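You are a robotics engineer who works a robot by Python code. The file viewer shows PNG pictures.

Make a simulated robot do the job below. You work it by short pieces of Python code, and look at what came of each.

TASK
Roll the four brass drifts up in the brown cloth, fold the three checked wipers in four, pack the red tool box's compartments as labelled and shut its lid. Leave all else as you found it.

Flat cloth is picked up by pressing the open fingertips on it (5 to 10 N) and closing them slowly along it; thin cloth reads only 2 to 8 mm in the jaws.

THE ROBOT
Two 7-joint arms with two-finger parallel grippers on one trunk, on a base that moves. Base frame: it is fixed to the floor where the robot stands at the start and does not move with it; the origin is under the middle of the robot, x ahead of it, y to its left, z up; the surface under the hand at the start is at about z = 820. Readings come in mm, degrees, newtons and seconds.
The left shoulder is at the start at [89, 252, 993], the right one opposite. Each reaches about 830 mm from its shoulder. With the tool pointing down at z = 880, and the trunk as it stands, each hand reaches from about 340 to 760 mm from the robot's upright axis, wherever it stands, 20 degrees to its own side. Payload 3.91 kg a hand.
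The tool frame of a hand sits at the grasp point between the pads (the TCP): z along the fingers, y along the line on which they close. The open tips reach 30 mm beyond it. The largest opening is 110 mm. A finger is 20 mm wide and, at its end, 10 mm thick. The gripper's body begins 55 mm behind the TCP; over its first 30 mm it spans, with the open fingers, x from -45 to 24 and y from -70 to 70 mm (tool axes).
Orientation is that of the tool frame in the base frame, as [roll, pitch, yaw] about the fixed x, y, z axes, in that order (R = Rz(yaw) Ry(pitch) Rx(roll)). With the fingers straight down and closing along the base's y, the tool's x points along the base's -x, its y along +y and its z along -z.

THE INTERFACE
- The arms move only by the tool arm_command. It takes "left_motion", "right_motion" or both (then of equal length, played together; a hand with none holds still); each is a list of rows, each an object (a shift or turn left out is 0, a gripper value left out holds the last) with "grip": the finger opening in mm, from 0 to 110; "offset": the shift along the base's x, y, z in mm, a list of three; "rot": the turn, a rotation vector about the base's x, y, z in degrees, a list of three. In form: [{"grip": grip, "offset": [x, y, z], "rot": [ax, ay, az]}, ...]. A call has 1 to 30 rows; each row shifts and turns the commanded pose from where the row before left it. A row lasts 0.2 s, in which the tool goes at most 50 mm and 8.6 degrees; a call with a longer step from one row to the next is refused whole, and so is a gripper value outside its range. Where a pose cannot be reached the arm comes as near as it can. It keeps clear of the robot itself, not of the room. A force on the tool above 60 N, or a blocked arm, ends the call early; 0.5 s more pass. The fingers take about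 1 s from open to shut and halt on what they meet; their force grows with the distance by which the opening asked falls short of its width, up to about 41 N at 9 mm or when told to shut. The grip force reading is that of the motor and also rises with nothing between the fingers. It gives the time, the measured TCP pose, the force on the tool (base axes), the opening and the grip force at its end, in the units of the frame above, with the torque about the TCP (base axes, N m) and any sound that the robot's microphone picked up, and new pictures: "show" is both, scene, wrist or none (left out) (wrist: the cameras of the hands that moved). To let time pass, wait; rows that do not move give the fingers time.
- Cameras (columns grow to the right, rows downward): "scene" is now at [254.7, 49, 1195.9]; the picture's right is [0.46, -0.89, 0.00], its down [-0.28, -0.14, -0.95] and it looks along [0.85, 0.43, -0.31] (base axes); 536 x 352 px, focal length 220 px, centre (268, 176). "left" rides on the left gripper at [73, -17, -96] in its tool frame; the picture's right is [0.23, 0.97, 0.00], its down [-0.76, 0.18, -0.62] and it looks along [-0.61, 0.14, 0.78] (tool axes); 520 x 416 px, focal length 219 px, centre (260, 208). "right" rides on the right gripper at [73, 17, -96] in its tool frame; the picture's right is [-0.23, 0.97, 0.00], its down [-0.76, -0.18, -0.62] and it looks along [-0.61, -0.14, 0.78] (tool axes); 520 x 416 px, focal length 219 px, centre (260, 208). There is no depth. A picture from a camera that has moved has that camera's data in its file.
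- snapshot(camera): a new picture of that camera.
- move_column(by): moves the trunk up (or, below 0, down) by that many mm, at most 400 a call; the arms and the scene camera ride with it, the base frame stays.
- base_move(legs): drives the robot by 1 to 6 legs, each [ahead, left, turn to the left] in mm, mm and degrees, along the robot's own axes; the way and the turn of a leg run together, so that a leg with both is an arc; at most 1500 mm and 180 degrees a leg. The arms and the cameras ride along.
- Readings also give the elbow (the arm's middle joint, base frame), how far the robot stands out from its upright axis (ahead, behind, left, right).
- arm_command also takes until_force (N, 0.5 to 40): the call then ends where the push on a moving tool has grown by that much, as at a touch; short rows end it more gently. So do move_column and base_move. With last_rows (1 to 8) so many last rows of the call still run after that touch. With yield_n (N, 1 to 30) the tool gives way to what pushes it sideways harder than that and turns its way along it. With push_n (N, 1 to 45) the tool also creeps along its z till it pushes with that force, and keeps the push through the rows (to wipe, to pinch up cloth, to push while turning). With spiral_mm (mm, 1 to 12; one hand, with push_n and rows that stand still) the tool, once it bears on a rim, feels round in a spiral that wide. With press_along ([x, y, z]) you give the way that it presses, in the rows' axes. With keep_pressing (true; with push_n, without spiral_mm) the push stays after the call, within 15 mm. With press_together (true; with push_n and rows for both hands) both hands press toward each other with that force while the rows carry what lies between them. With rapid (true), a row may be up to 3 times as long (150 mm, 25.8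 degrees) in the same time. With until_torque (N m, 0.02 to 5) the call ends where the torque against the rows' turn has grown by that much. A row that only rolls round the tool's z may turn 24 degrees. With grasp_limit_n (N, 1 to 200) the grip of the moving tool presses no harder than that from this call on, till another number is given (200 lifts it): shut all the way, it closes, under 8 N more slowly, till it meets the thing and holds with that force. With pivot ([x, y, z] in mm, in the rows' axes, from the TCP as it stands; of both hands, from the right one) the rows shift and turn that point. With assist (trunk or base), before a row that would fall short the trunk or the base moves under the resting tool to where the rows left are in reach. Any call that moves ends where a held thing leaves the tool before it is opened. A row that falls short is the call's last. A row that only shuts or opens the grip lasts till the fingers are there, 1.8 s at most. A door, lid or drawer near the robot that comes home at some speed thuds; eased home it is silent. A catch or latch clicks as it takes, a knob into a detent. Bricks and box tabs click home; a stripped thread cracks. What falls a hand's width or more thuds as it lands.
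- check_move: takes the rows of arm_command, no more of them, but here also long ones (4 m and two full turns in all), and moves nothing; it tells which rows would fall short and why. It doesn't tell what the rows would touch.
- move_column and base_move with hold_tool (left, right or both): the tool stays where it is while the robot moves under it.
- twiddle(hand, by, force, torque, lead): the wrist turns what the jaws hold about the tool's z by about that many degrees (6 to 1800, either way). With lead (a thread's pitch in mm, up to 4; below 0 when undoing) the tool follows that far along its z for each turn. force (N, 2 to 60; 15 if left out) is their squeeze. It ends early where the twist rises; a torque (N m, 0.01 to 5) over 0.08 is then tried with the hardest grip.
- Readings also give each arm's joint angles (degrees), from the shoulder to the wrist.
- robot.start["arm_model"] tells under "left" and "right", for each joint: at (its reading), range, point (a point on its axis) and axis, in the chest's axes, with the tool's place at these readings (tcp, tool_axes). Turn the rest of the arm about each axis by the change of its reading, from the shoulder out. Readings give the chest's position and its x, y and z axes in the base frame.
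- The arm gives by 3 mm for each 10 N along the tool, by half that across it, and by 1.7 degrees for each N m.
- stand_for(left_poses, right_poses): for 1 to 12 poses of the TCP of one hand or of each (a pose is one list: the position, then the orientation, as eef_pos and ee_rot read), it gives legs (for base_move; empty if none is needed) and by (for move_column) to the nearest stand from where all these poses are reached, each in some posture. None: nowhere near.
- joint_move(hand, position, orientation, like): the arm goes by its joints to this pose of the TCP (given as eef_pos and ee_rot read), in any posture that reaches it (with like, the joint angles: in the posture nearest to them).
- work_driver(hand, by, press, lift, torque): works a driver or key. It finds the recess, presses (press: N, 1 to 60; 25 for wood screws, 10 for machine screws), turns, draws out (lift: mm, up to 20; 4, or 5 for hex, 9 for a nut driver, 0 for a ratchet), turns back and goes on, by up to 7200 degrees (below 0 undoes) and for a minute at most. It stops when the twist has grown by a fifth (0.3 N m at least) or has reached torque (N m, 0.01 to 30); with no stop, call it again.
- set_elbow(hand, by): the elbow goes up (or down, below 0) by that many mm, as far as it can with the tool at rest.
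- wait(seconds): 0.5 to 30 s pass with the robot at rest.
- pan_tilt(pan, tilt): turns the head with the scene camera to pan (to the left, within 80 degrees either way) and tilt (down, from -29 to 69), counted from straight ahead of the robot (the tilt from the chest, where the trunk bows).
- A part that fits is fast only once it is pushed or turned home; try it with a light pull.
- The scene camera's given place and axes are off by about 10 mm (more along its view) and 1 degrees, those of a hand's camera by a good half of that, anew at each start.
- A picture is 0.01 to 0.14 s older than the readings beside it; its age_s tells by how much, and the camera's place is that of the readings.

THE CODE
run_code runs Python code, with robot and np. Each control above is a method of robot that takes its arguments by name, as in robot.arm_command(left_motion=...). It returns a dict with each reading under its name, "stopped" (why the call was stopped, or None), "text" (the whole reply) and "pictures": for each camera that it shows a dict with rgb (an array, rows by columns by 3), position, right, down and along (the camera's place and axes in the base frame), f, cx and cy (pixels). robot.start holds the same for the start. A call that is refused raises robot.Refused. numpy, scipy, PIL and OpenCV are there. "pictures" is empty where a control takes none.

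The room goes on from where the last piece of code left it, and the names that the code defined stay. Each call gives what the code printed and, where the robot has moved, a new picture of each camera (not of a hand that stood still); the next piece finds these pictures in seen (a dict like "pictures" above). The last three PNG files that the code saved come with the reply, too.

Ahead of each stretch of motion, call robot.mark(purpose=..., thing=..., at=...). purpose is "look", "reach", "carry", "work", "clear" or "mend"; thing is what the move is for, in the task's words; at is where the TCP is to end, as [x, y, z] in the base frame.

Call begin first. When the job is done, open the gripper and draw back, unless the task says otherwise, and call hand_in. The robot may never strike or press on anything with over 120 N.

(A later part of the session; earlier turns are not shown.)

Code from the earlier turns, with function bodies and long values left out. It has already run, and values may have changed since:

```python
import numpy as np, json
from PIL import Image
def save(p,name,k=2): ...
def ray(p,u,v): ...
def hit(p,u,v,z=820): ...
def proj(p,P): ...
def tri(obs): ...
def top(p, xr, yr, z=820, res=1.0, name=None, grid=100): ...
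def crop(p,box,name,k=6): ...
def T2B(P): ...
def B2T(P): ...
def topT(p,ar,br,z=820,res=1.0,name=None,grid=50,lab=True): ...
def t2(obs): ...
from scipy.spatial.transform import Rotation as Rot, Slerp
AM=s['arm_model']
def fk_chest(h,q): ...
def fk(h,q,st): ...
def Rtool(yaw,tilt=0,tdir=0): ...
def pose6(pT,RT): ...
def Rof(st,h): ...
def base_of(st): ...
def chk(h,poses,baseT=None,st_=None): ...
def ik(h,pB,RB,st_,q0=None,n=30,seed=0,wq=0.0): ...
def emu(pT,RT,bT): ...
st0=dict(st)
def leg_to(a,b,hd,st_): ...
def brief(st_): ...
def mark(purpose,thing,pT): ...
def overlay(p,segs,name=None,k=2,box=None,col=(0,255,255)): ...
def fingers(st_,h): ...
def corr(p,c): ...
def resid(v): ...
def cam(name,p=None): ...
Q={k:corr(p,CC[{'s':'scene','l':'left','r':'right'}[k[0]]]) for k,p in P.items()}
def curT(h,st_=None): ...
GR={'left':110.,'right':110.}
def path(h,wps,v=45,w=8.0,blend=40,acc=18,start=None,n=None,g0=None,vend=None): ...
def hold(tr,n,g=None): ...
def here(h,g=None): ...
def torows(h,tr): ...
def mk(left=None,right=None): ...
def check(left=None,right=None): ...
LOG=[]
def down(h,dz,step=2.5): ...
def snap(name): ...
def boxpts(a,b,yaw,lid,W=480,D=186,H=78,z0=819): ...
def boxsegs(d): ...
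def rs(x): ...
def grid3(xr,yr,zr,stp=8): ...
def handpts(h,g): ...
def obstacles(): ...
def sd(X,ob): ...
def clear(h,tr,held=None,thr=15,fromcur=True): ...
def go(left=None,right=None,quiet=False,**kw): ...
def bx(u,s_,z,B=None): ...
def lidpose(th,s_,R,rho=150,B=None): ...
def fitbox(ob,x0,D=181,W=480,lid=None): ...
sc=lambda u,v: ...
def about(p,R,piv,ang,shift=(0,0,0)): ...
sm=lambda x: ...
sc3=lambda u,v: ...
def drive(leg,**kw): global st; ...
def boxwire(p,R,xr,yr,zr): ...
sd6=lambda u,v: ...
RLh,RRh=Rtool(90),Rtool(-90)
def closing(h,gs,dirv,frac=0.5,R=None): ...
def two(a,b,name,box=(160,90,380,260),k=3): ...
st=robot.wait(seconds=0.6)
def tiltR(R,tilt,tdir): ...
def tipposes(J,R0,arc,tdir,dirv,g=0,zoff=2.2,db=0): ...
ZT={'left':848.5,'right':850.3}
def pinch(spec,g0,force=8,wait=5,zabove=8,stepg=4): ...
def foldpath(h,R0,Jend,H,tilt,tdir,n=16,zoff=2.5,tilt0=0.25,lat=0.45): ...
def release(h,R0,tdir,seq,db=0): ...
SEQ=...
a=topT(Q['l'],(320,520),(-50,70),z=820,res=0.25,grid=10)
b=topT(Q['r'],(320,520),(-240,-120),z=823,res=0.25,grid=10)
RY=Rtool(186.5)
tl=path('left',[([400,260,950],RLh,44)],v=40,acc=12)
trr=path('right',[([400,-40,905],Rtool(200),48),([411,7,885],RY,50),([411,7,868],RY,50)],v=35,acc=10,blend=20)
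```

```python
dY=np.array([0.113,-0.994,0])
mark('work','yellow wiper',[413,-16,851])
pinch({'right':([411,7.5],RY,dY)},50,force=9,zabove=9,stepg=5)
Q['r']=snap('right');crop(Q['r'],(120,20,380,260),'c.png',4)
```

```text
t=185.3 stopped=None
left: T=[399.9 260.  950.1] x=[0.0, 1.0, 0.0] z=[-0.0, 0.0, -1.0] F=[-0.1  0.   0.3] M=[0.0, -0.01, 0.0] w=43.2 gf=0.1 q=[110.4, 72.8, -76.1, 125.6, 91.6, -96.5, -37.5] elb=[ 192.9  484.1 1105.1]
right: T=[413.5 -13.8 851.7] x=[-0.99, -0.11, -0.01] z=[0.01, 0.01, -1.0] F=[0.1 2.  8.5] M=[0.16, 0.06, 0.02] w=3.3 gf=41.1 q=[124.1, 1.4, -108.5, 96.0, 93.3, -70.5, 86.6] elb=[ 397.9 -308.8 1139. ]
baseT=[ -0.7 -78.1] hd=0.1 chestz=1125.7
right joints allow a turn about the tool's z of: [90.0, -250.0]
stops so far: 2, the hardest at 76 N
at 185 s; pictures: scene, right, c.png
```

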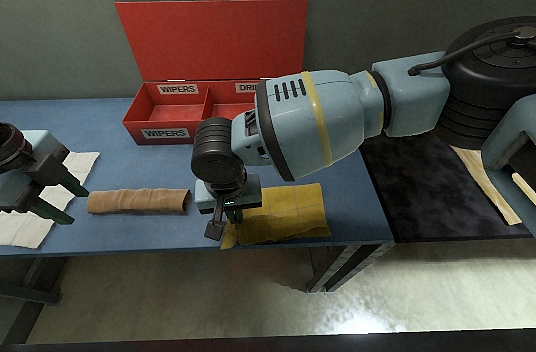

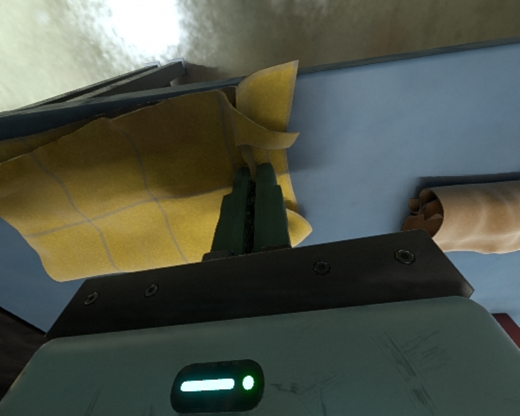

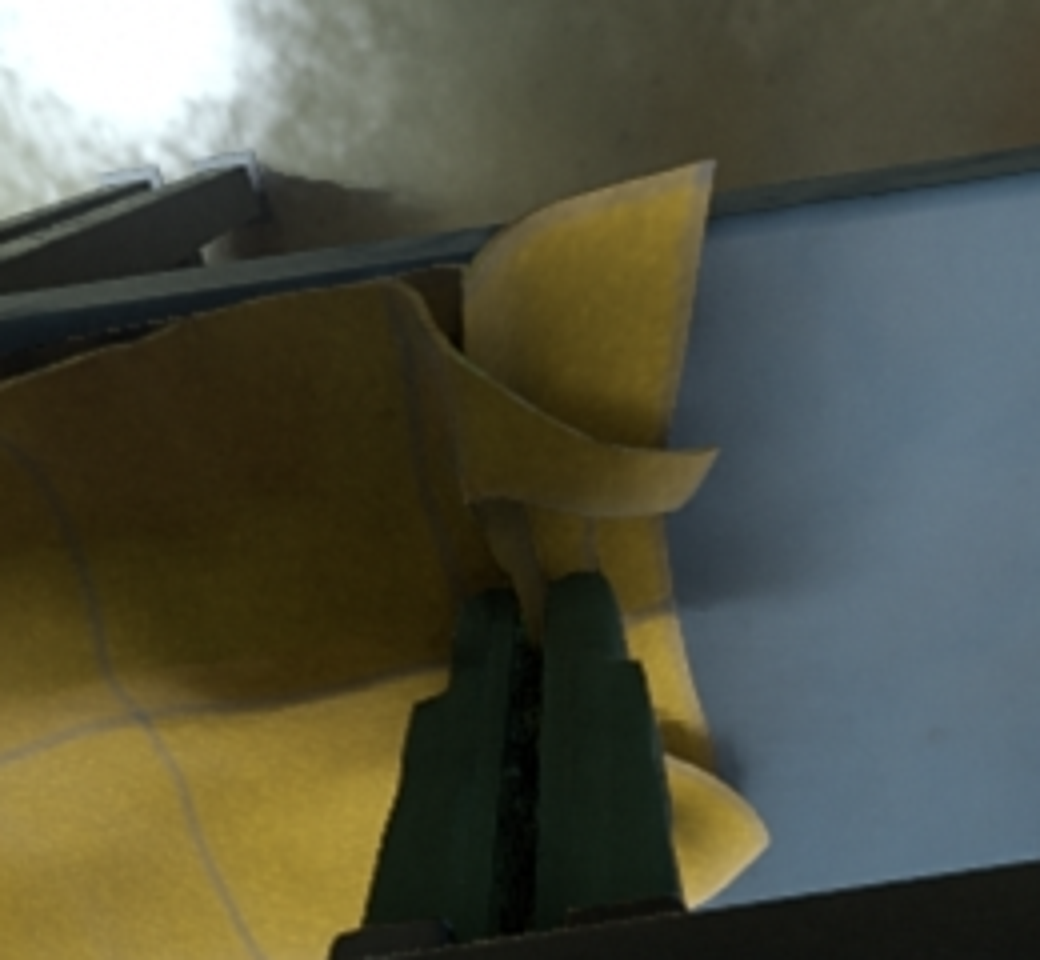

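```python
tdY=np.degrees(np.arctan2(-dY[1],-dY[0]))
FP=foldpath('right',RY,[431,-160,833],58,35,tdY,zoff=2.5)
check(right=FP)
mark('work','yellow wiper',FP[-1][0])
go(right=FP[:6])
Q['r']=snap('right');Q['s']=snap('scene');crop(Q['r'],(120,20,380,260),'c.png',4);crop(Q['s'],(190,165,350,270),'d.png',6)
```

```text
rows 16 every row is in reach
t=187.4 stopped=None
left: T=[400.1 260.  949.8] x=[0.0, 1.0, 0.0] z=[-0.0, 0.0, -1.0] F=[-0.2  0.2  0.1] M=[-0.01, -0.04, 0.0] w=43.2 gf=0.1 q=[110.5, 72.8, -76.3, 125.6, 91.6, -96.5, -37.5] elb=[ 192.   484.6 1105.2]
right: T=[419.3 -60.1 905.4] x=[-0.99, -0.12, 0.01] z=[-0.01, 0.05, -1.0] F=[ 0.2 -0.5 -0.1] M=[0.05, 0.05, 0.01] w=3.3 gf=40.9 q=[129.8, 11.3, -105.5, 103.9, 98.6, -72.1, 83.1] elb=[ 391.8 -365.3 1173. ]
baseT=[ -0.7 -78.1] hd=0.1 chestz=1125.6
right joints allow a turn about the tool's z of: [90.0, -250.0]
stops so far: 2, the hardest at 76 N
at 188 s; pictures: scene, right, c.png, d.png
```

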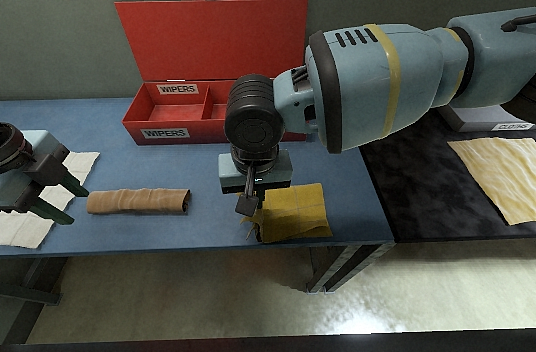

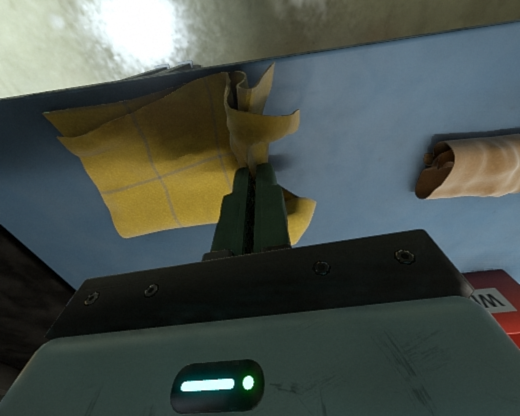

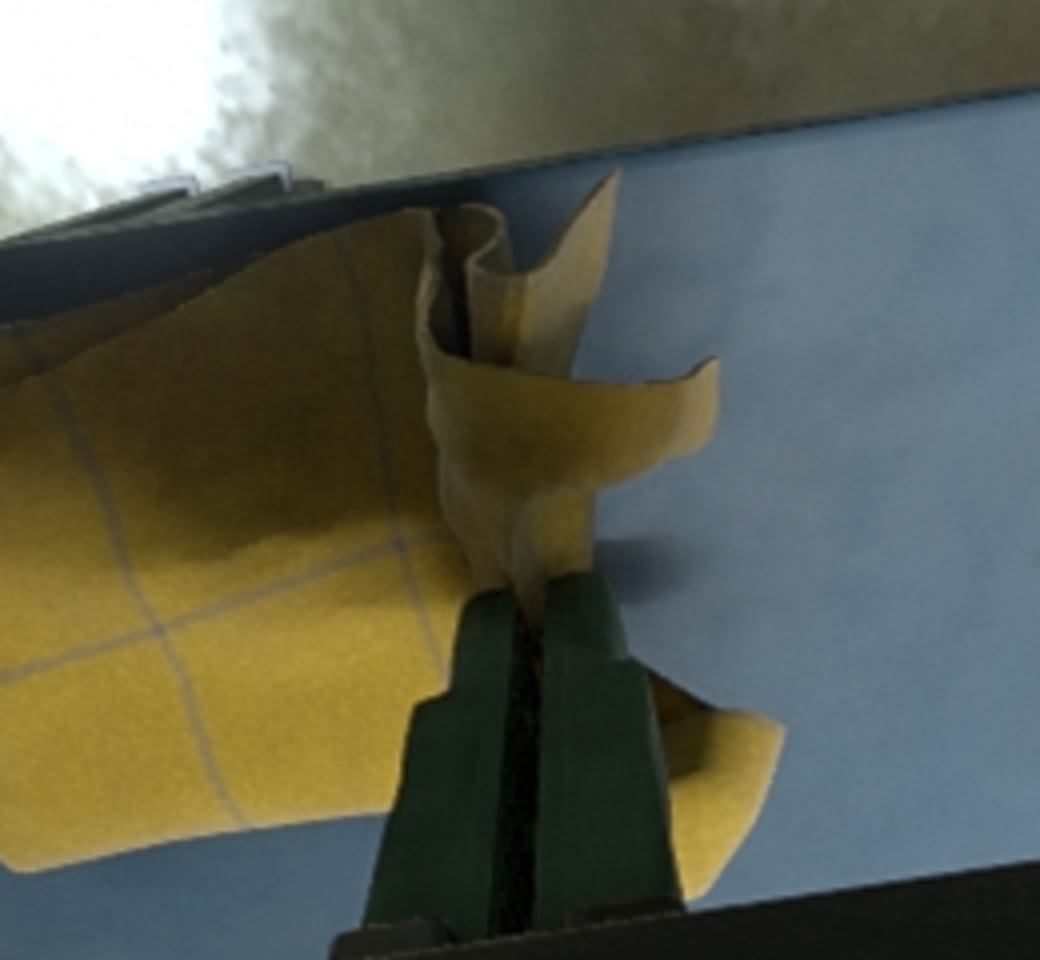

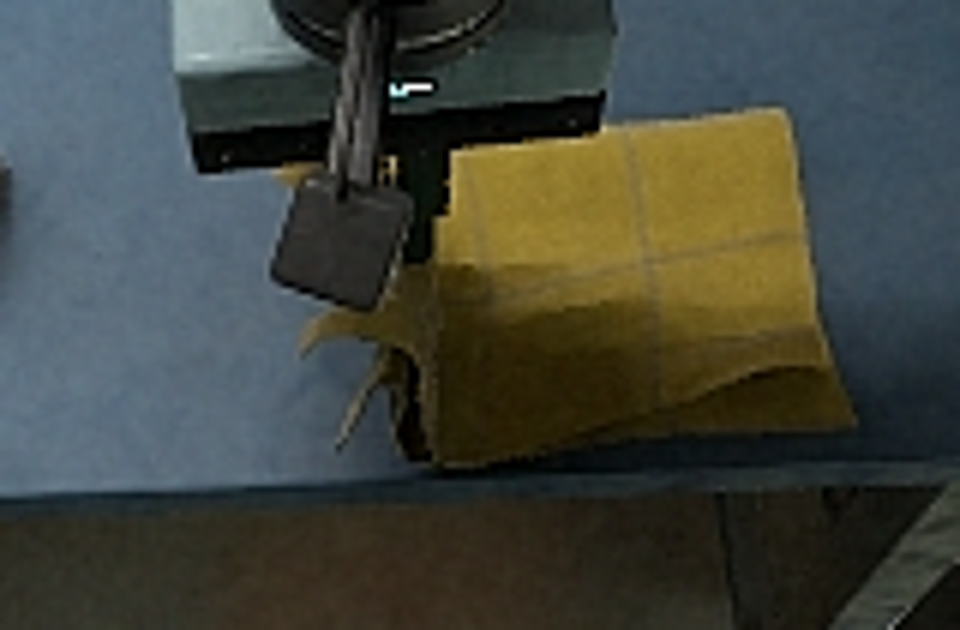

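```python
go(right=[(p-[0,0,2.5],R,g) for p,R,g in FP[6:]])
Q['r']=snap('right');Q['s']=snap('scene');crop(Q['r'],(120,20,380,260),'c.png',4);crop(Q['s'],(230,165,390,270),'d.png',6)
```

```text
t=190.0 stopped=None
left: T=[400.3 260.  950. ] x=[0.0, 1.0, 0.0] z=[-0.0, 0.0, -1.0] F=[-0.2  0.2  0.4] M=[-0.02, -0.05, 0.0] w=43.2 gf=0.1 q=[110.5, 72.8, -76.2, 125.6, 91.7, -96.5, -37.5] elb=[ 192.5  484.3 1104.9]
right: T=[ 433.4 -177.3  857.9] x=[-0.99, -0.11, -0.0] z=[-0.06, 0.57, -0.82] F=[-0.3  0.3 -1. ] M=[0.04, 0.0, -0.02] w=3.0 gf=40.7 q=[111.3, 47.5, -99.7, 114.8, 99.9, -48.5, 52.6] elb=[ 308.6 -554.2 1080.1]
baseT=[ -0.7 -78.1] hd=0.1 chestz=1125.4
right joints allow a turn about the tool's z of: [120.0, -220.0]
stops so far: 2, the hardest at 76 N
at 190 s; pictures: scene, right, c.png, d.png
```

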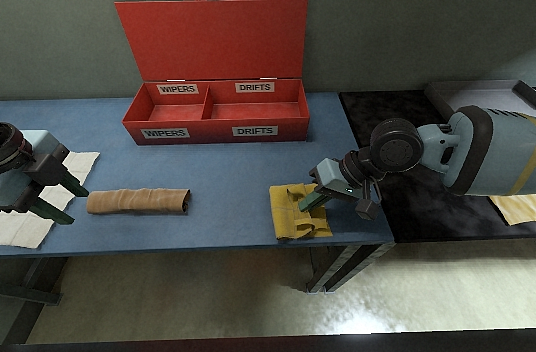

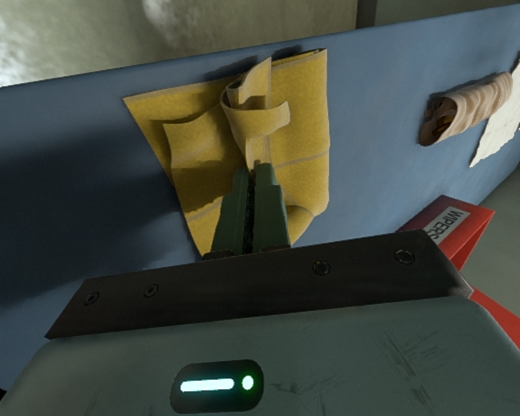

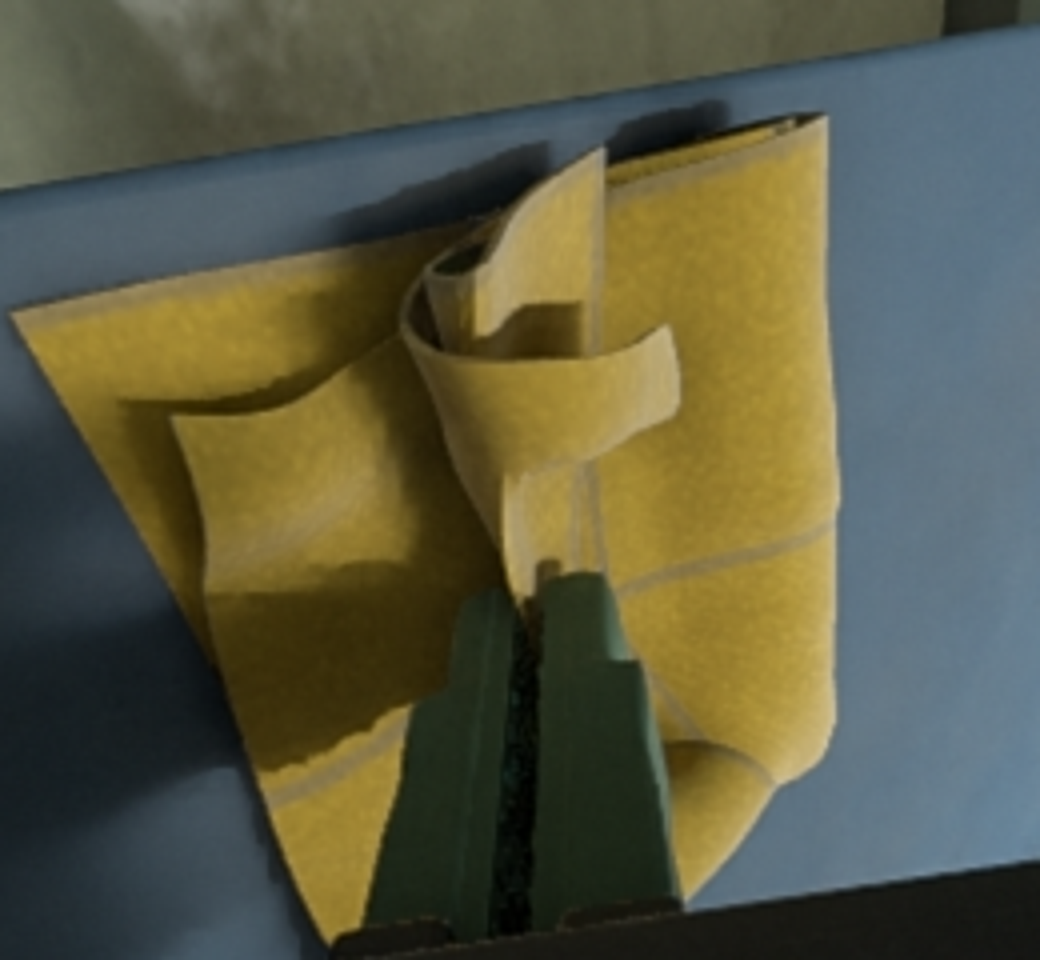

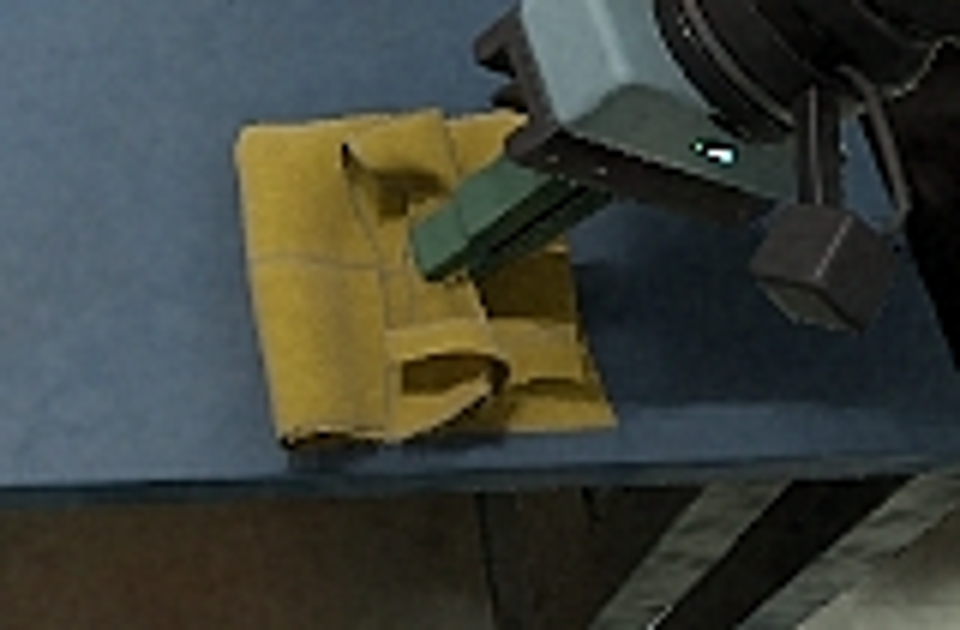

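```python
SEQ2=[(0,14,35,0),(1,18,34,14),(4,20,32,26),(12,20,28,26),(23,17,21,26),(35,14,14,26),(47,12,9,26),(58,11.5,5,26),(70,11.5,3,26),(78,18,0,26),(78,35,0,26),(70,60,0,26)]
trr=release('right',RY,tdY,SEQ2)
if check(right=trr):
    mark('work','yellow wiper',trr[-1][0])
    go(right=trr)
    Q['r']=snap('right');Q['s']=snap('scene');crop(Q['r'],(220,20,480,260),'c.png',4);crop(Q['s'],(230,165,390,270),'d.png',6)
```

```text
rows 12 every row is in reach
t=192.8 stopped=None
left: T=[400.2 260.1 949.7] x=[0.0, 1.0, 0.0] z=[-0.0, 0.0, -1.0] F=[ 0.1 -0.4  0.4] M=[0.04, 0.03, 0.01] w=43.2 gf=0.1 q=[110.2, 72.8, -76.5, 125.6, 91.4, -96.3, -37.5] elb=[ 191.7  484.7 1106.9]
right: T=[ 439.2 -229.1  908.9] x=[-0.99, -0.11, 0.0] z=[0.0, -0.0, -1.0] F=[ 0.2 -0.2  0. ] M=[0.03, 0.07, 0.01] w=25.7 gf=0.1 q=[129.9, 38.4, -107.0, 116.5, 93.8, -77.4, 70.0] elb=[ 338.8 -512.9 1165. ]
baseT=[ -0.7 -78. ] hd=0.1 chestz=1127.1
right joints allow a turn about the tool's z of: [100.0, -240.0]
stops so far: 2, the hardest at 76 N
at 193 s; pictures: scene, right, c.png, d.png
```

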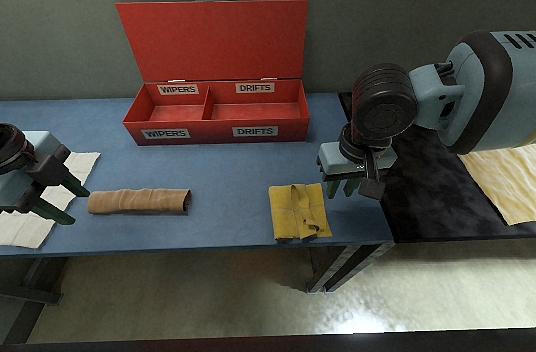

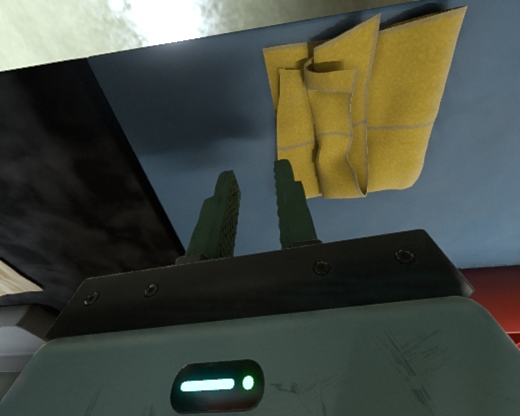

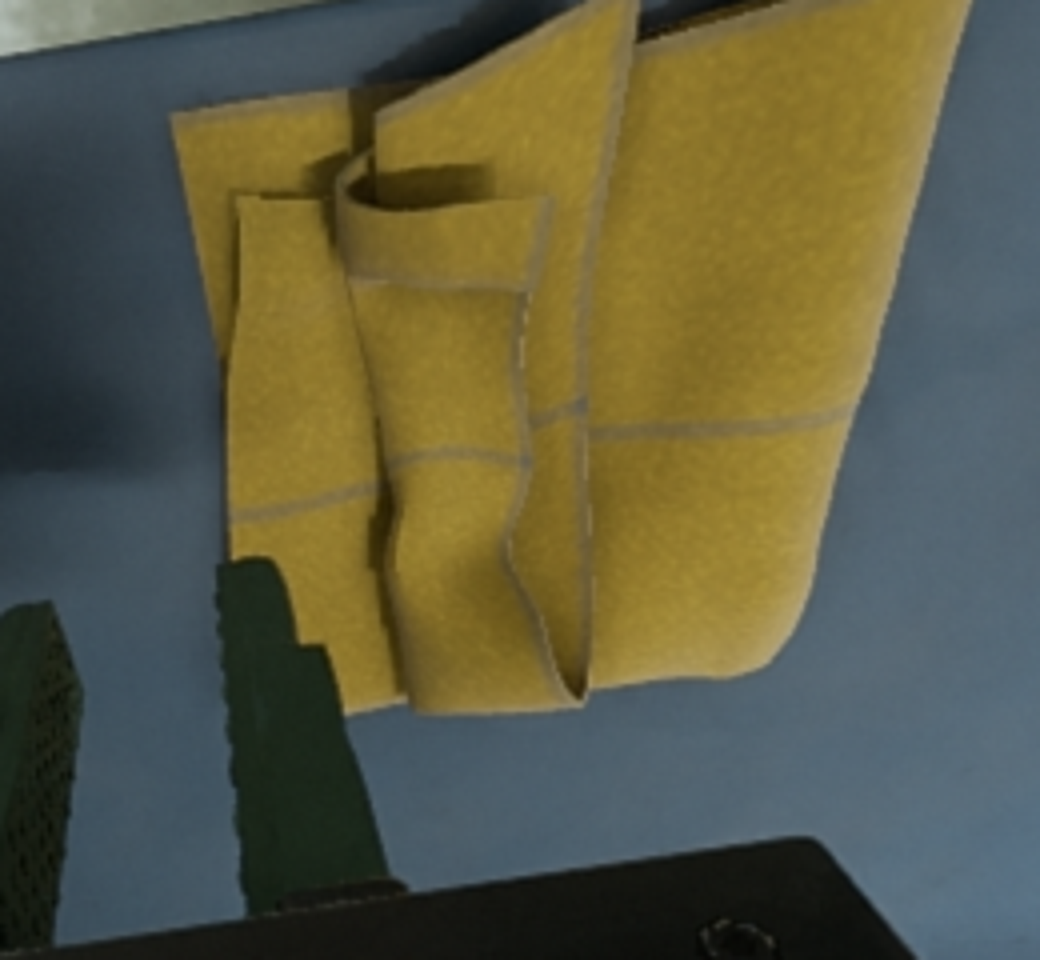

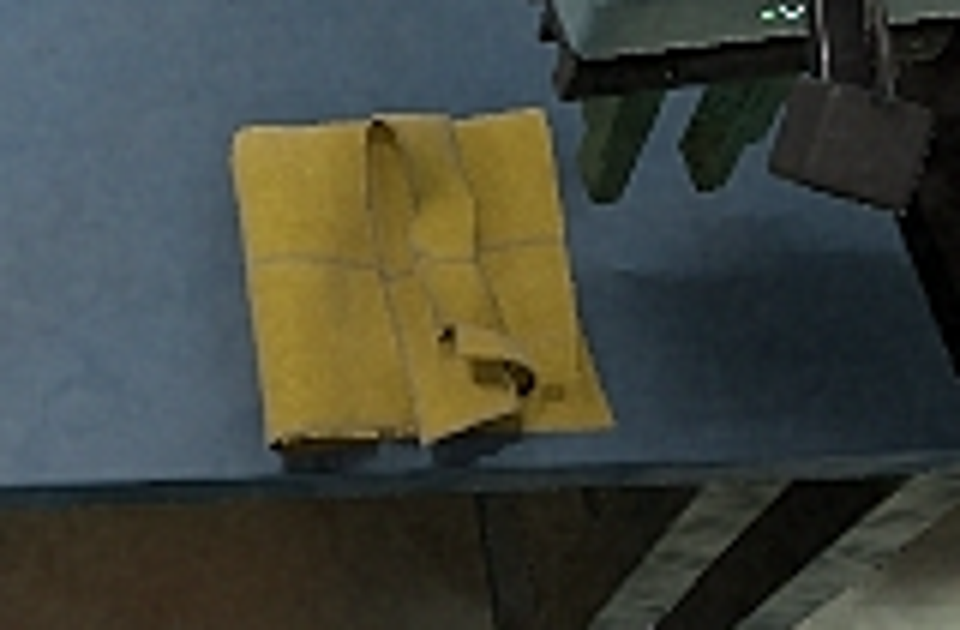

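```python
a=topT(Q['r'],(340,520),(-230,-60),z=826,res=0.28,grid=10);b=topT(Q['s'],(340,520),(-230,-60),z=826,res=0.28,grid=10)
Image.fromarray(np.hstack([a,b])).save('t1.png')
sd_=lambda u,v:(230+u/6,165+v/6);rr=lambda u,v:(220+u/4,20+v/4)
for n,pr_,ps_ in [('inner edge mid',rr(583,405),sd_(385,277)),('upper edge mid',rr(528,462),sd_(418,258)),('apex',rr(392,465),sd_(476,262)),('far corner',rr(586,705),sd_(372,120)),('lower2 edge',rr(232,520),sd_(562,240)),('crease',rr(855,410),sd_(250,262))]:
    X,e=tri([(Q['r'],*pr_),(Q['s'],*ps_)]);print(n,B2T(X),e)
```

```text
inner edge mid [ 427.5 -141.8  828.3] [array([0.1, 0.2]), array([0. , 0.1])]
upper edge mid [ 433.7 -153.7  834.1] [array([-0.4, -1.9]), array([-0.2, -0.7])]
apex [ 437.1 -177.5  821.6] [array([-0.2, -0.8]), array([-0.1, -0.3])]
far corner [ 482.2 -140.1  852.3] [array([ 0.1, -1. ]), array([ 0. , -0.4])]
lower2 edge [ 446.7 -212.1  819.4] [array([-0.2, -0.6]), array([-0.1, -0.2])]
crease [432.5 -92.3 833.4] [array([0., 0.]), array([-0.,  0.])]
at 193 s; pictures: t1.png
```

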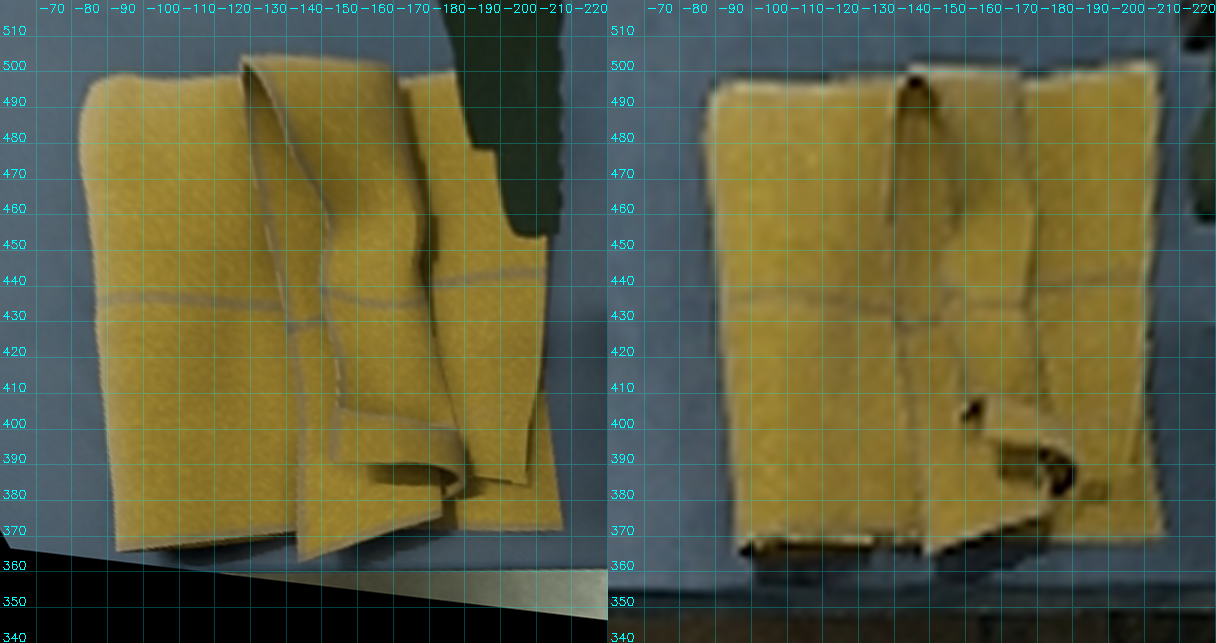

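```python
def spread(h,R0,Hp,dv,ws,tilts):
    """Hp: the holding finger's outer tip edge; the other finger goes along dv and rises with the tilt"""
    out=[];dv=np.array(dv,float);td=np.degrees(np.arctan2(dv[1],dv[0]))
    for w,t in zip(ws,tilts):
        R=tiltR(R0,t,td);y=R[:,1]*np.sign(R[:,1]@dv);out.append((Hp+y*(10+w/2)-30*R[:,2],R,float(w)))
    return out
Hp=np.array([425,-105.,831])
p0=spread('right',RY,Hp,dY,[13],[0])[0][0]
trr=path('right',[(p0+[0,-5,40],RY,13),(p0,RY,13)],v=30,acc=10,blend=20)
mark('mend','yellow wiper',p0+[5,-40,-8])
go(right=trr,quiet=True)
go(right=here('right')*7,push_n=4)
Q['r']=snap('right');crop(Q['r'],(120,20,380,260),'c.png',4)
```

```text
t=196.4 stopped=None
left: T=[400.1 260.  950. ] x=[0.0, 1.0, 0.0] z=[-0.0, 0.0, -1.0] F=[-0.2  0.5  0.5] M=[-0.06, -0.05, 0.0] w=43.2 gf=0.0 q=[110.4, 72.8, -76.3, 125.6, 91.6, -96.4, -37.5] elb=[ 191.9  484.7 1106.2]
right: T=[ 426.8 -121.   853.4] x=[-0.99, -0.11, 0.0] z=[-0.0, -0.0, -1.0] F=[ 0.2 -0.2  3.4] M=[0.03, 0.05, 0.02] w=13.9 gf=0.1 q=[123.1, 19.5, -107.9, 108.2, 89.2, -73.1, 81.8] elb=[ 387.9 -414.1 1132.8]
baseT=[ -0.7 -78.1] hd=0.1 chestz=1126.0
right joints allow a turn about the tool's z of: [90.0, -250.0]
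stops so far: 2, the hardest at 76 N
at 196 s; pictures: scene, right, c.png
```

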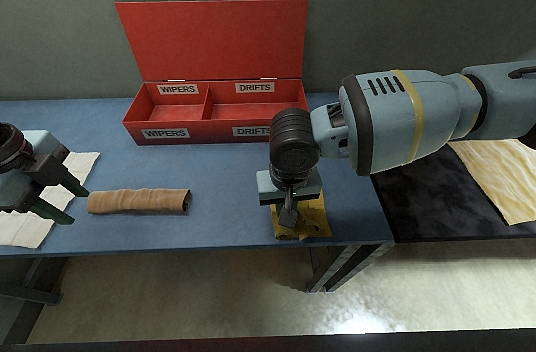

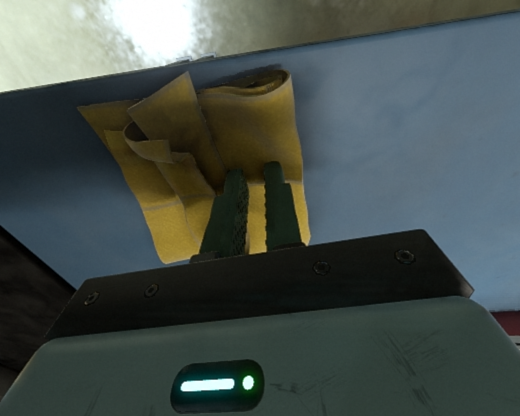

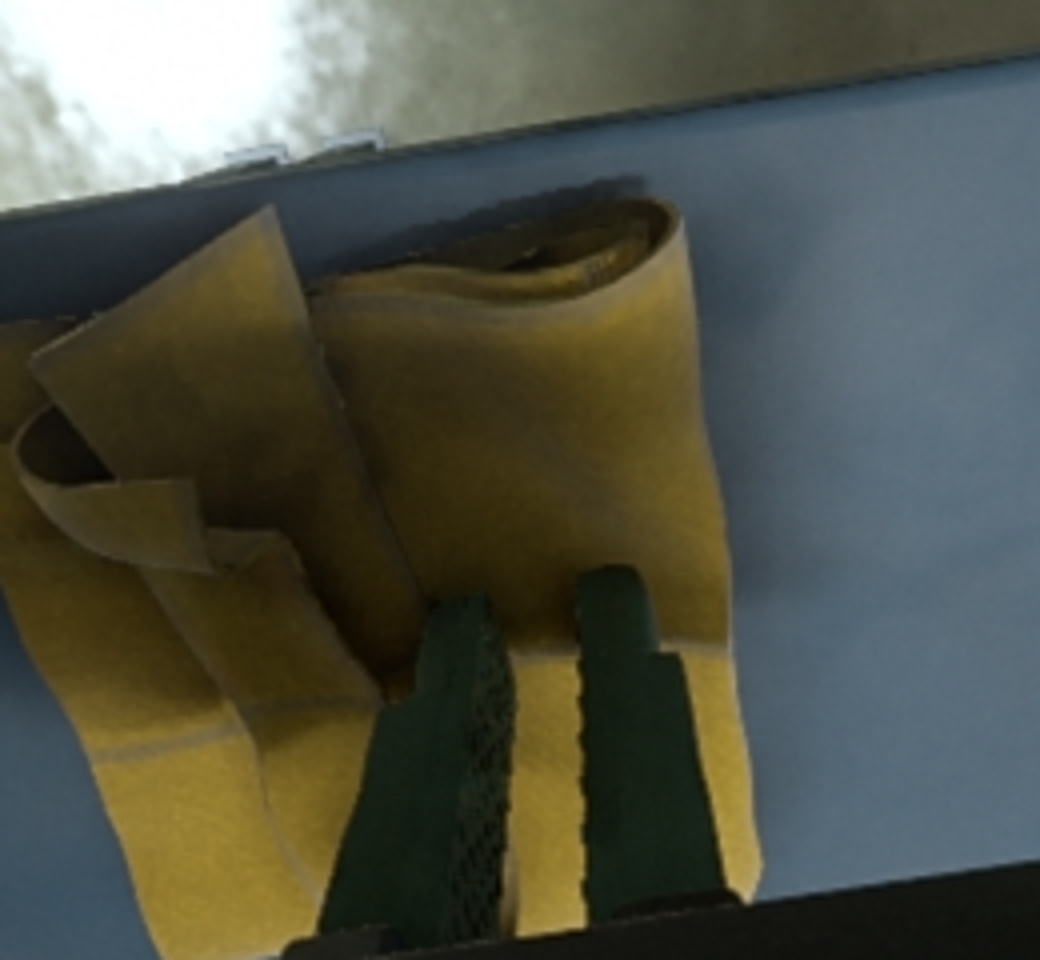

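```python
pr,Rr_=curT('right');y=Rr_[:,1]*np.sign(Rr_[:,1]@dY)
Hp=pr+30*Rr_[:,2]-y*(10+13.9/2)
ws=[18,24,31,38,46,54,62,70,78,86,94,102,102];ts=[0.5,1,1.5,1.8,2.2,2.7,3.3,4,4.5,4.8,4.8,4.5,4.5]
trr=spread('right',RY,Hp,dY,ws,ts)
go(right=trr,push_n=3.5)
Q['r']=snap('right');Q['s']=snap('scene');crop(Q['r'],(120,20,380,260),'c.png',4);crop(Q['s'],(230,165,390,270),'d.png',6)
```

```text
t=199.3 stopped=None
left: T=[400.1 260.1 950. ] x=[0.0, 1.0, 0.0] z=[-0.0, 0.0, -1.0] F=[-0.6  0.5  0.8] M=[-0.05, -0.1, 0.0] w=43.2 gf=0.1 q=[110.4, 72.8, -76.3, 125.6, 91.6, -96.4, -37.5] elb=[ 191.9  484.7 1106.2]
right: T=[ 431.7 -162.4  857. ] x=[-0.99, -0.12, -0.0] z=[0.01, -0.07, -1.0] F=[0.1 0.5 1.9] M=[0.11, 0.1, 0.02] w=101.6 gf=0.8 q=[124.7, 23.9, -109.4, 110.9, 88.4, -76.3, 79.5] elb=[ 379.6 -438.8 1140. ]
baseT=[ -0.7 -78.1] hd=0.1 chestz=1126.0
right joints allow a turn about the tool's z of: [90.0, -250.0]
stops so far: 2, the hardest at 76 N
at 199 s; pictures: scene, right, c.png, d.png
```

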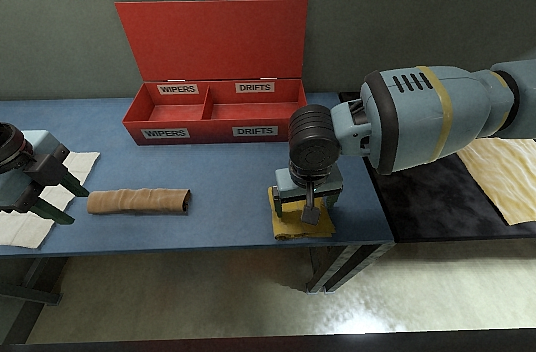

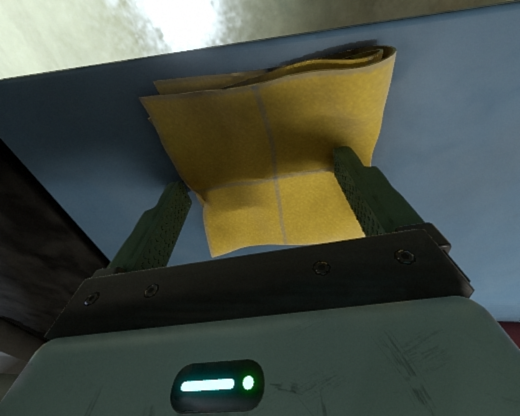

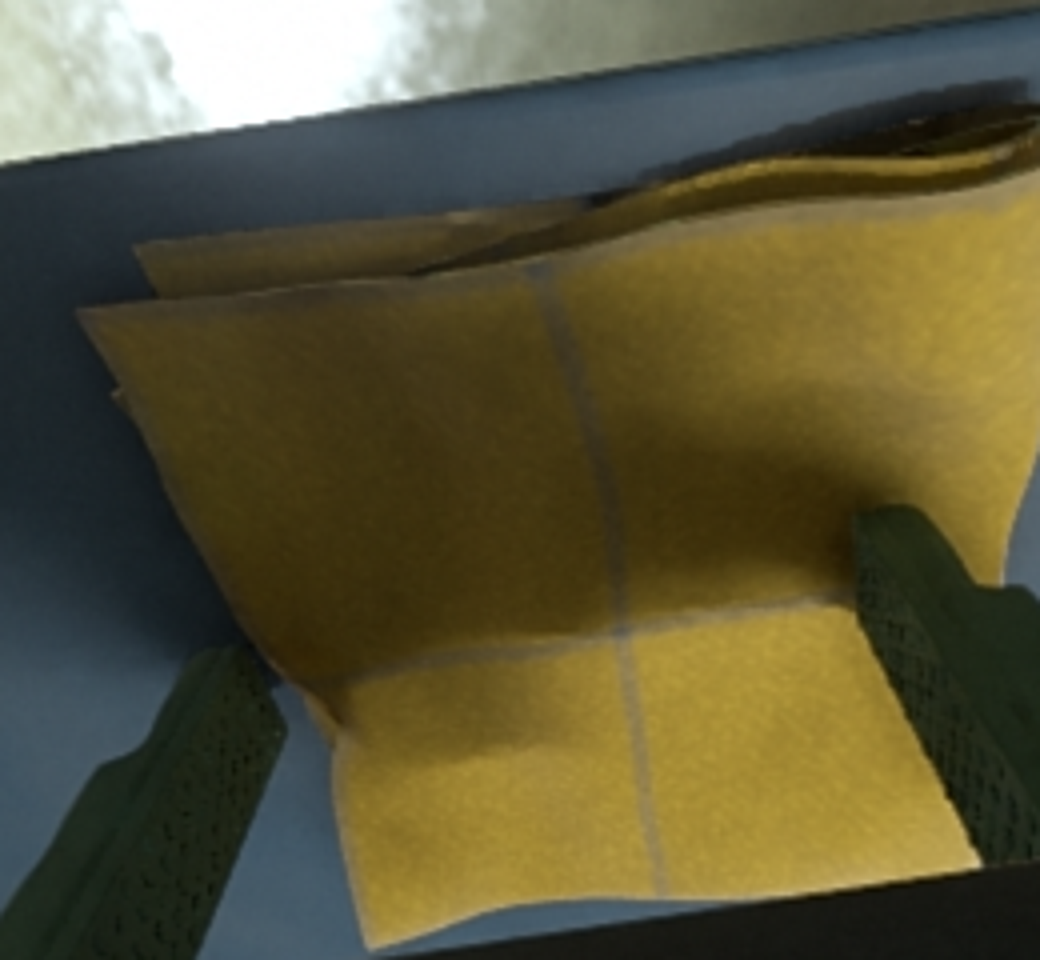

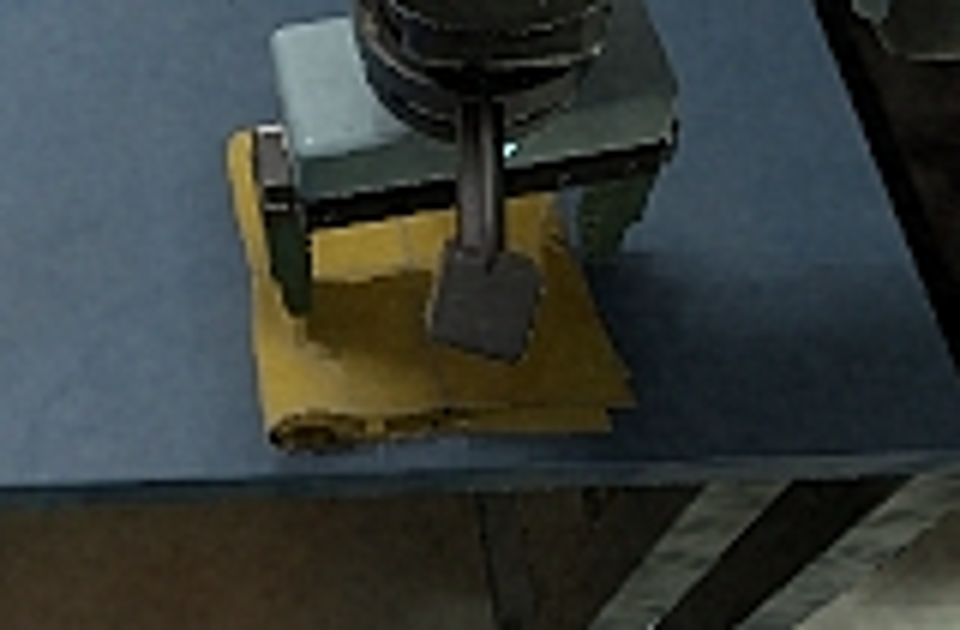

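```python
def jac(h,q,st_):
    p,R,_=fk(h,q,st_);J=np.zeros((6,7))
    for i in range(7):
        d=np.zeros(7);d[i]=0.05;p2,R2,_=fk(h,q+d,st_);J[:3,i]=(p2-p)/0.05;J[3:,i]=Rot.from_matrix(R2@R.T).as_rotvec(degrees=True)/0.05
    return p,R,J
def track(h,q,poses,st_,W=np.ones(7),step=25):
    """min-norm tracking of poses given in the frame of st_; returns q and elbow per pose"""
    q=np.array(q,float);out=[];rg=np.array(AM[h]['range'])
    for pB,RB in poses:
        for it in range(60):
            p,R,J=jac(h,q,st_);e=np.r_[pB-p,Rot.from_matrix(RB@R.T).as_rotvec(degrees=True)]
            n=max(np.linalg.norm(e[:3])/step,np.linalg.norm(e[3:])/5)
            if n<0.01: break
            if n>1: e=e/n
            Wi=np.diag(1/W);dq=Wi@J.T@np.linalg.solve(J@Wi@J.T+1e-4*np.eye(6),e);q=q+dq
        out.append((q.copy(),fk(h,q,st_)[2][3],np.min(np.minimum(q-rg[:,0],rg[:,1]-q)),n))
    return out
errs=[]
for A,B in zip(LOG[:-1],LOG[1:]):
    if abs(np.array(A['robot x, y, heading'])-B['robot x, y, heading']).max()>2: continue
    for h in ('left','right'):
        if np.linalg.norm(np.array(A[h+'_eef_pos'])-B[h+'_eef_pos'])<120: continue
        pB,RB,_=fk(h,B[h+'_joint angles'],B)
        q,el,m,n=track(h,A[h+'_joint angles'],[(pB,RB)],B)[0]
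        print(h,np.round(np.array(B[h+'_joint angles'])-q)[:4],np.round(B2T(fk(h,B[h+'_joint angles'],B)[2][3]-el)),round(B[h+'_elbow'][2]))
print(st['stands out'],st['chest position'],st['chest axes'])
for k,u,v in [('l2',757,0),('l2',707,145)]: print(B2T(hit(Q[k],u/2,v/2,50)),B2T(hit(Q[k],u/2,v/2,100)))
```

```text
left [ 4.  1. -4.  0.] [ 6.  4. 19.] 1019
left [-1. -0.  1. -0.] [-0. -1. -2.] 1072
right [-1.  0.  2. -0.] [-0. -0. -6.] 1124
right [ 5. -3. -6.  0.] [-0. 13. 27.] 1182
right [ 0. -0. -0. -0.] [0. 0. 0.] 1166
left [ 0.  0. -0. -0.] [0. 0. 1.] 1062
right [-1.  0.  2. -0.] [-0. -1. -3.] 1149
left [-1. -0.  1. -0.] [-0. -1. -2.] 1084
right [ 2. -0. -2. -0.] [-0.  1.  4.] 1186
left [ 4.  1. -4.  0.] [ 7.  4. 22.] 1024
left [-0. -0.  1. -0.] [-0. -0. -2.] 1071
right [ 0. -0. -0. -0.] [-0.  0.  1.] 1165
left [ 0.  0. -0. -0.] [0. 0. 0.] 1070
left [ 15.  -1. -11.   0.] [18. -6. 82.] 1089
right [-1.  0.  1. -0.] [ 0. -2. -5.] 1193
left [ 1. -0. -1. -0.] [ 1. -0.  4.] 1072
right [ 0. -0. -0. -0.] [-0.  0.  1.] 1181
left [-1. -0.  2. -0.] [ 0. -1. -6.] 1112
right [-0.  0.  0. -0.] [ 0. -0. -1.] 1211
left [ 1. -0. -1.  0.] [ 2. -1.  5.] 1036
right [-0.  0.  0. -0.] [-0. -1. -2.] 1141
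left [-0. -0.  0. -0.] [ 0. -0. -0.] 1105
right [ 1. -0. -1. -0.] [-1.  2.  7.] 1147
right [-3.  0.  3. -0.] [-2. -1. -9.] 1080
[480.0, 300.0, 630.0, 430.0] [71.4, -55.2, 1126.0] [[0.8236, 0.3062, -0.4774], [-0.3486, 0.9373, -0.0001], [0.4474, 0.1665, 0.8787]]
[  98.8 1022.    50. ] [ 107.4 1004.   100. ]
[ 373.1 1047.9   50. ] [ 371.3 1029.   100. ]
at 199 s; pictures: none, as the robot has not moved
```

```python
def swivel(h,q,st_,dz):
    q=np.array(q,float);p0,R0,pts=fk(h,q,st_);z0=pts[3][2];rg=np.array(AM[h]['range'])
    for it in range(200):
        p,R,J=jac(h,q,st_);nv=np.linalg.svd(J)[2][-1];ez=fk(h,q,st_)[2][3][2]
        if abs(ez-z0-dz)<3: break
        g=(fk(h,q+nv,st_)[2][3][2]-ez)
        if abs(g)<0.15: break
        q2=q+nv*np.clip((z0+dz-ez)/g,-3,3);q2=track(h,q2,[(p0,R0)],st_)[0][0]
        if np.min(np.minimum(q2-rg[:,0],rg[:,1]-q2))<3: break
        q=q2
    return q
def ev(h,q0,poses,bT):
    o=track(h,q0,[emu(p,R,bT) for p,R in poses],st0);Rz=Rot.from_euler('z',bT[2],degrees=True).as_matrix()
    el=np.array([Rz@x[1]+[bT[0],bT[1],0] for x in o])
    return o,el
def seq1(b,af,an,R0): return [([af,b,880],R0),([af,b,850],R0),([(af+an)/2,b,915],tiltR(R0,15,0)),([an-17,b,854],tiltR(R0,35,0)),([an-65,b,860],R0)]
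qL=np.array([109.9,16.6,-86.8,68.4,81.9,-87.8,-38.1]);qR=np.array([121.5,12.6,-108.4,62.7,100.9,-75.9,-42.0])
RB=Rtool(180)
for bT in [(20,560,0),(40,540,10),(40,500,20),(60,520,20),(80,480,30),(60,580,0)]:
  for up in (0,100,160):
    sL=seq1(902,600,400,RLh)+[([430,895,880],RB),([430,895,850],RB),([430,800,905],tiltR(RB,15,90)),([430,700,855],tiltR(RB,35,90))]
    q=track('left',qL,[emu([500,902,950],RLh,bT)],st0)[0][0]
    if up: q=swivel('left',q,st0,up)
    o,el=ev('left',q,sL,bT)
    print(bT,up,'L elb b',np.round(el[:,1]).astype(int),'marg',[int(x[2]) for x in o],'q4min',round(min(x[0][3] for x in o)))
  o,el=ev('right',qR,seq1(697,605,408,RRh),bT);print('      R marg',[int(x[2]) for x in o],'q4min',round(min(x[0][3] for x in o)))
```

```text
(20, 560, 0) 0 L elb b [1044 1041 1115 1145 1141 1118 1117 1042  896] marg [27, 30, 24, -4, 3, 20, 21, 8, -4] q4min 81
(20, 560, 0) 100 L elb b [1025 1021 1102 1145 1139 1108 1104 1010  837] marg [19, 18, 12, -4, 3, 13, 11, 18, 19] q4min 81
(20, 560, 0) 160 L elb b [1009 1006 1081 1143 1130 1089 1085  977  801] marg [8, 8, -4, -23, -16, -3, -4, 6, 10] q4min 81
      R marg [0, -49, -58, -82, -77] q4min -81
(40, 540, 10) 0 L elb b [1018 1015 1098 1132 1127 1102 1100 1031  892] marg [26, 29, 30, 0, 8, 25, 27, 8, -3] q4min 72
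(40, 540, 10) 100 L elb b [1005 1002 1084 1132 1120 1088 1086 1000  837] marg [27, 27, 21, 0, 8, 19, 18, 23, 21] q4min 72
(40, 540, 10) 160 L elb b [ 980  978 1038 1117 1043  991  985  853  694] marg [10, 9, -3, -15, -23, -17, -18, -8, -2] q4min 72
      R marg [15, 14, 19, 3, 15] q4min 50
(40, 500, 20) 0 L elb b [ 944  940 1051 1090 1084 1056 1054 1000  877] marg [27, 29, 35, 11, 19, 24, 27, 11, 0] q4min 51
(40, 500, 20) 100 L elb b [ 934  931 1032 1089 1067 1027 1026  942  791] marg [29, 28, 22, 11, 9, 13, 12, 15, 13] q4min 51
(40, 500, 20) 160 L elb b [ 914  912  980 1071  986  915  914  763  601] marg [10, 10, -1, -6, -18, -19, -19, -15, -19] q4min 51
      R marg [25, 24, 25, 6, 19] q4min 58
(60, 520, 20) 0 L elb b [ 981  978 1074 1110 1105 1078 1076 1016  885] marg [26, 29, 34, 6, 14, 24, 27, 9, -1] q4min 62
(60, 520, 20) 100 L elb b [ 971  968 1058 1110 1092 1057 1055  971  816] marg [30, 29, 25, 6, 13, 18, 17, 21, 14] q4min 62
(60, 520, 20) 160 L elb b [ 948  946 1008 1088  981  916  914  757  598] marg [13, 12, 1, -7, -21, -20, -21, -14, -23] q4min 62
      R marg [30, 29, 28, 6, 20] q4min 69
(80, 480, 30) 0 L elb b [ 913  908 1026 1060 1059 1032 1030  985  871] marg [27, 29, 35, 14, 23, 24, 27, 11, 0] q4min 44
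(80, 480, 30) 100 L elb b [ 905  901 1008 1062 1037  995  994  908  761] marg [28, 28, 25, 14, 10, 12, 11, 13, 4] q4min 44
(80, 480, 30) 160 L elb b [886 884 953 656 725 664 659 563 514] marg [11, 10, 1, -127, -138, -119, -119, -105, -108] q4min 44
      R marg [36, 35, 33, 8, 23] q4min 79
(60, 580, 0) 0 L elb b [1081 1079 1141 1165 1162 1143 1141 1054  898] marg [26, 30, 15, -11, -5, 11, 12, 7, -5] q4min 93
(60, 580, 0) 100 L elb b [1059 1056 1129 1165 1161 1133 1130 1022  838] marg [17, 16, 10, -11, -5, 11, 10, 11, 21] q4min 93
(60, 580, 0) 160 L elb b [1045 1041 1112 1161 1158 1123 1118 1001  816] marg [8, 7, -3, -21, -12, 0, 0, 11, 16] q4min 93
      R marg [8, 7, 14, -1, 10] q4min 49
at 199 s; pictures: none, as the robot has not moved
```

```python
import inspect, time
print(ZT, GR, qL, qR)
brief(st)
```

```text
{'left': 848.5, 'right': 850.3} {'left': 44.0, 'right': 102.0} [109.9  16.6 -86.8  68.4  81.9 -87.8 -38.1] [ 121.5   12.6 -108.4   62.7  100.9  -75.9  -42. ]
t=199.3 stopped=None
left: T=[400.1 260.1 950. ] x=[0.0, 1.0, 0.0] z=[-0.0, 0.0, -1.0] F=[-0.6  0.5  0.8] M=[-0.05, -0.1, 0.0] w=43.2 gf=0.1 q=[110.4, 72.8, -76.3, 125.6, 91.6, -96.4, -37.5] elb=[ 191.9  484.7 1106.2]
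right: T=[ 431.7 -162.4  857. ] x=[-0.99, -0.12, -0.0] z=[0.01, -0.07, -1.0] F=[0.1 0.5 1.9] M=[0.11, 0.1, 0.02] w=101.6 gf=0.8 q=[124.7, 23.9, -109.4, 110.9, 88.4, -76.3, 79.5] elb=[ 379.6 -438.8 1140. ]
baseT=[ -0.7 -78.1] hd=0.1 chestz=1126.0
right joints allow a turn about the tool's z of: [90.0, -250.0]
stops so far: 2, the hardest at 76 N
at 199 s; pictures: none, as the robot has not moved
```

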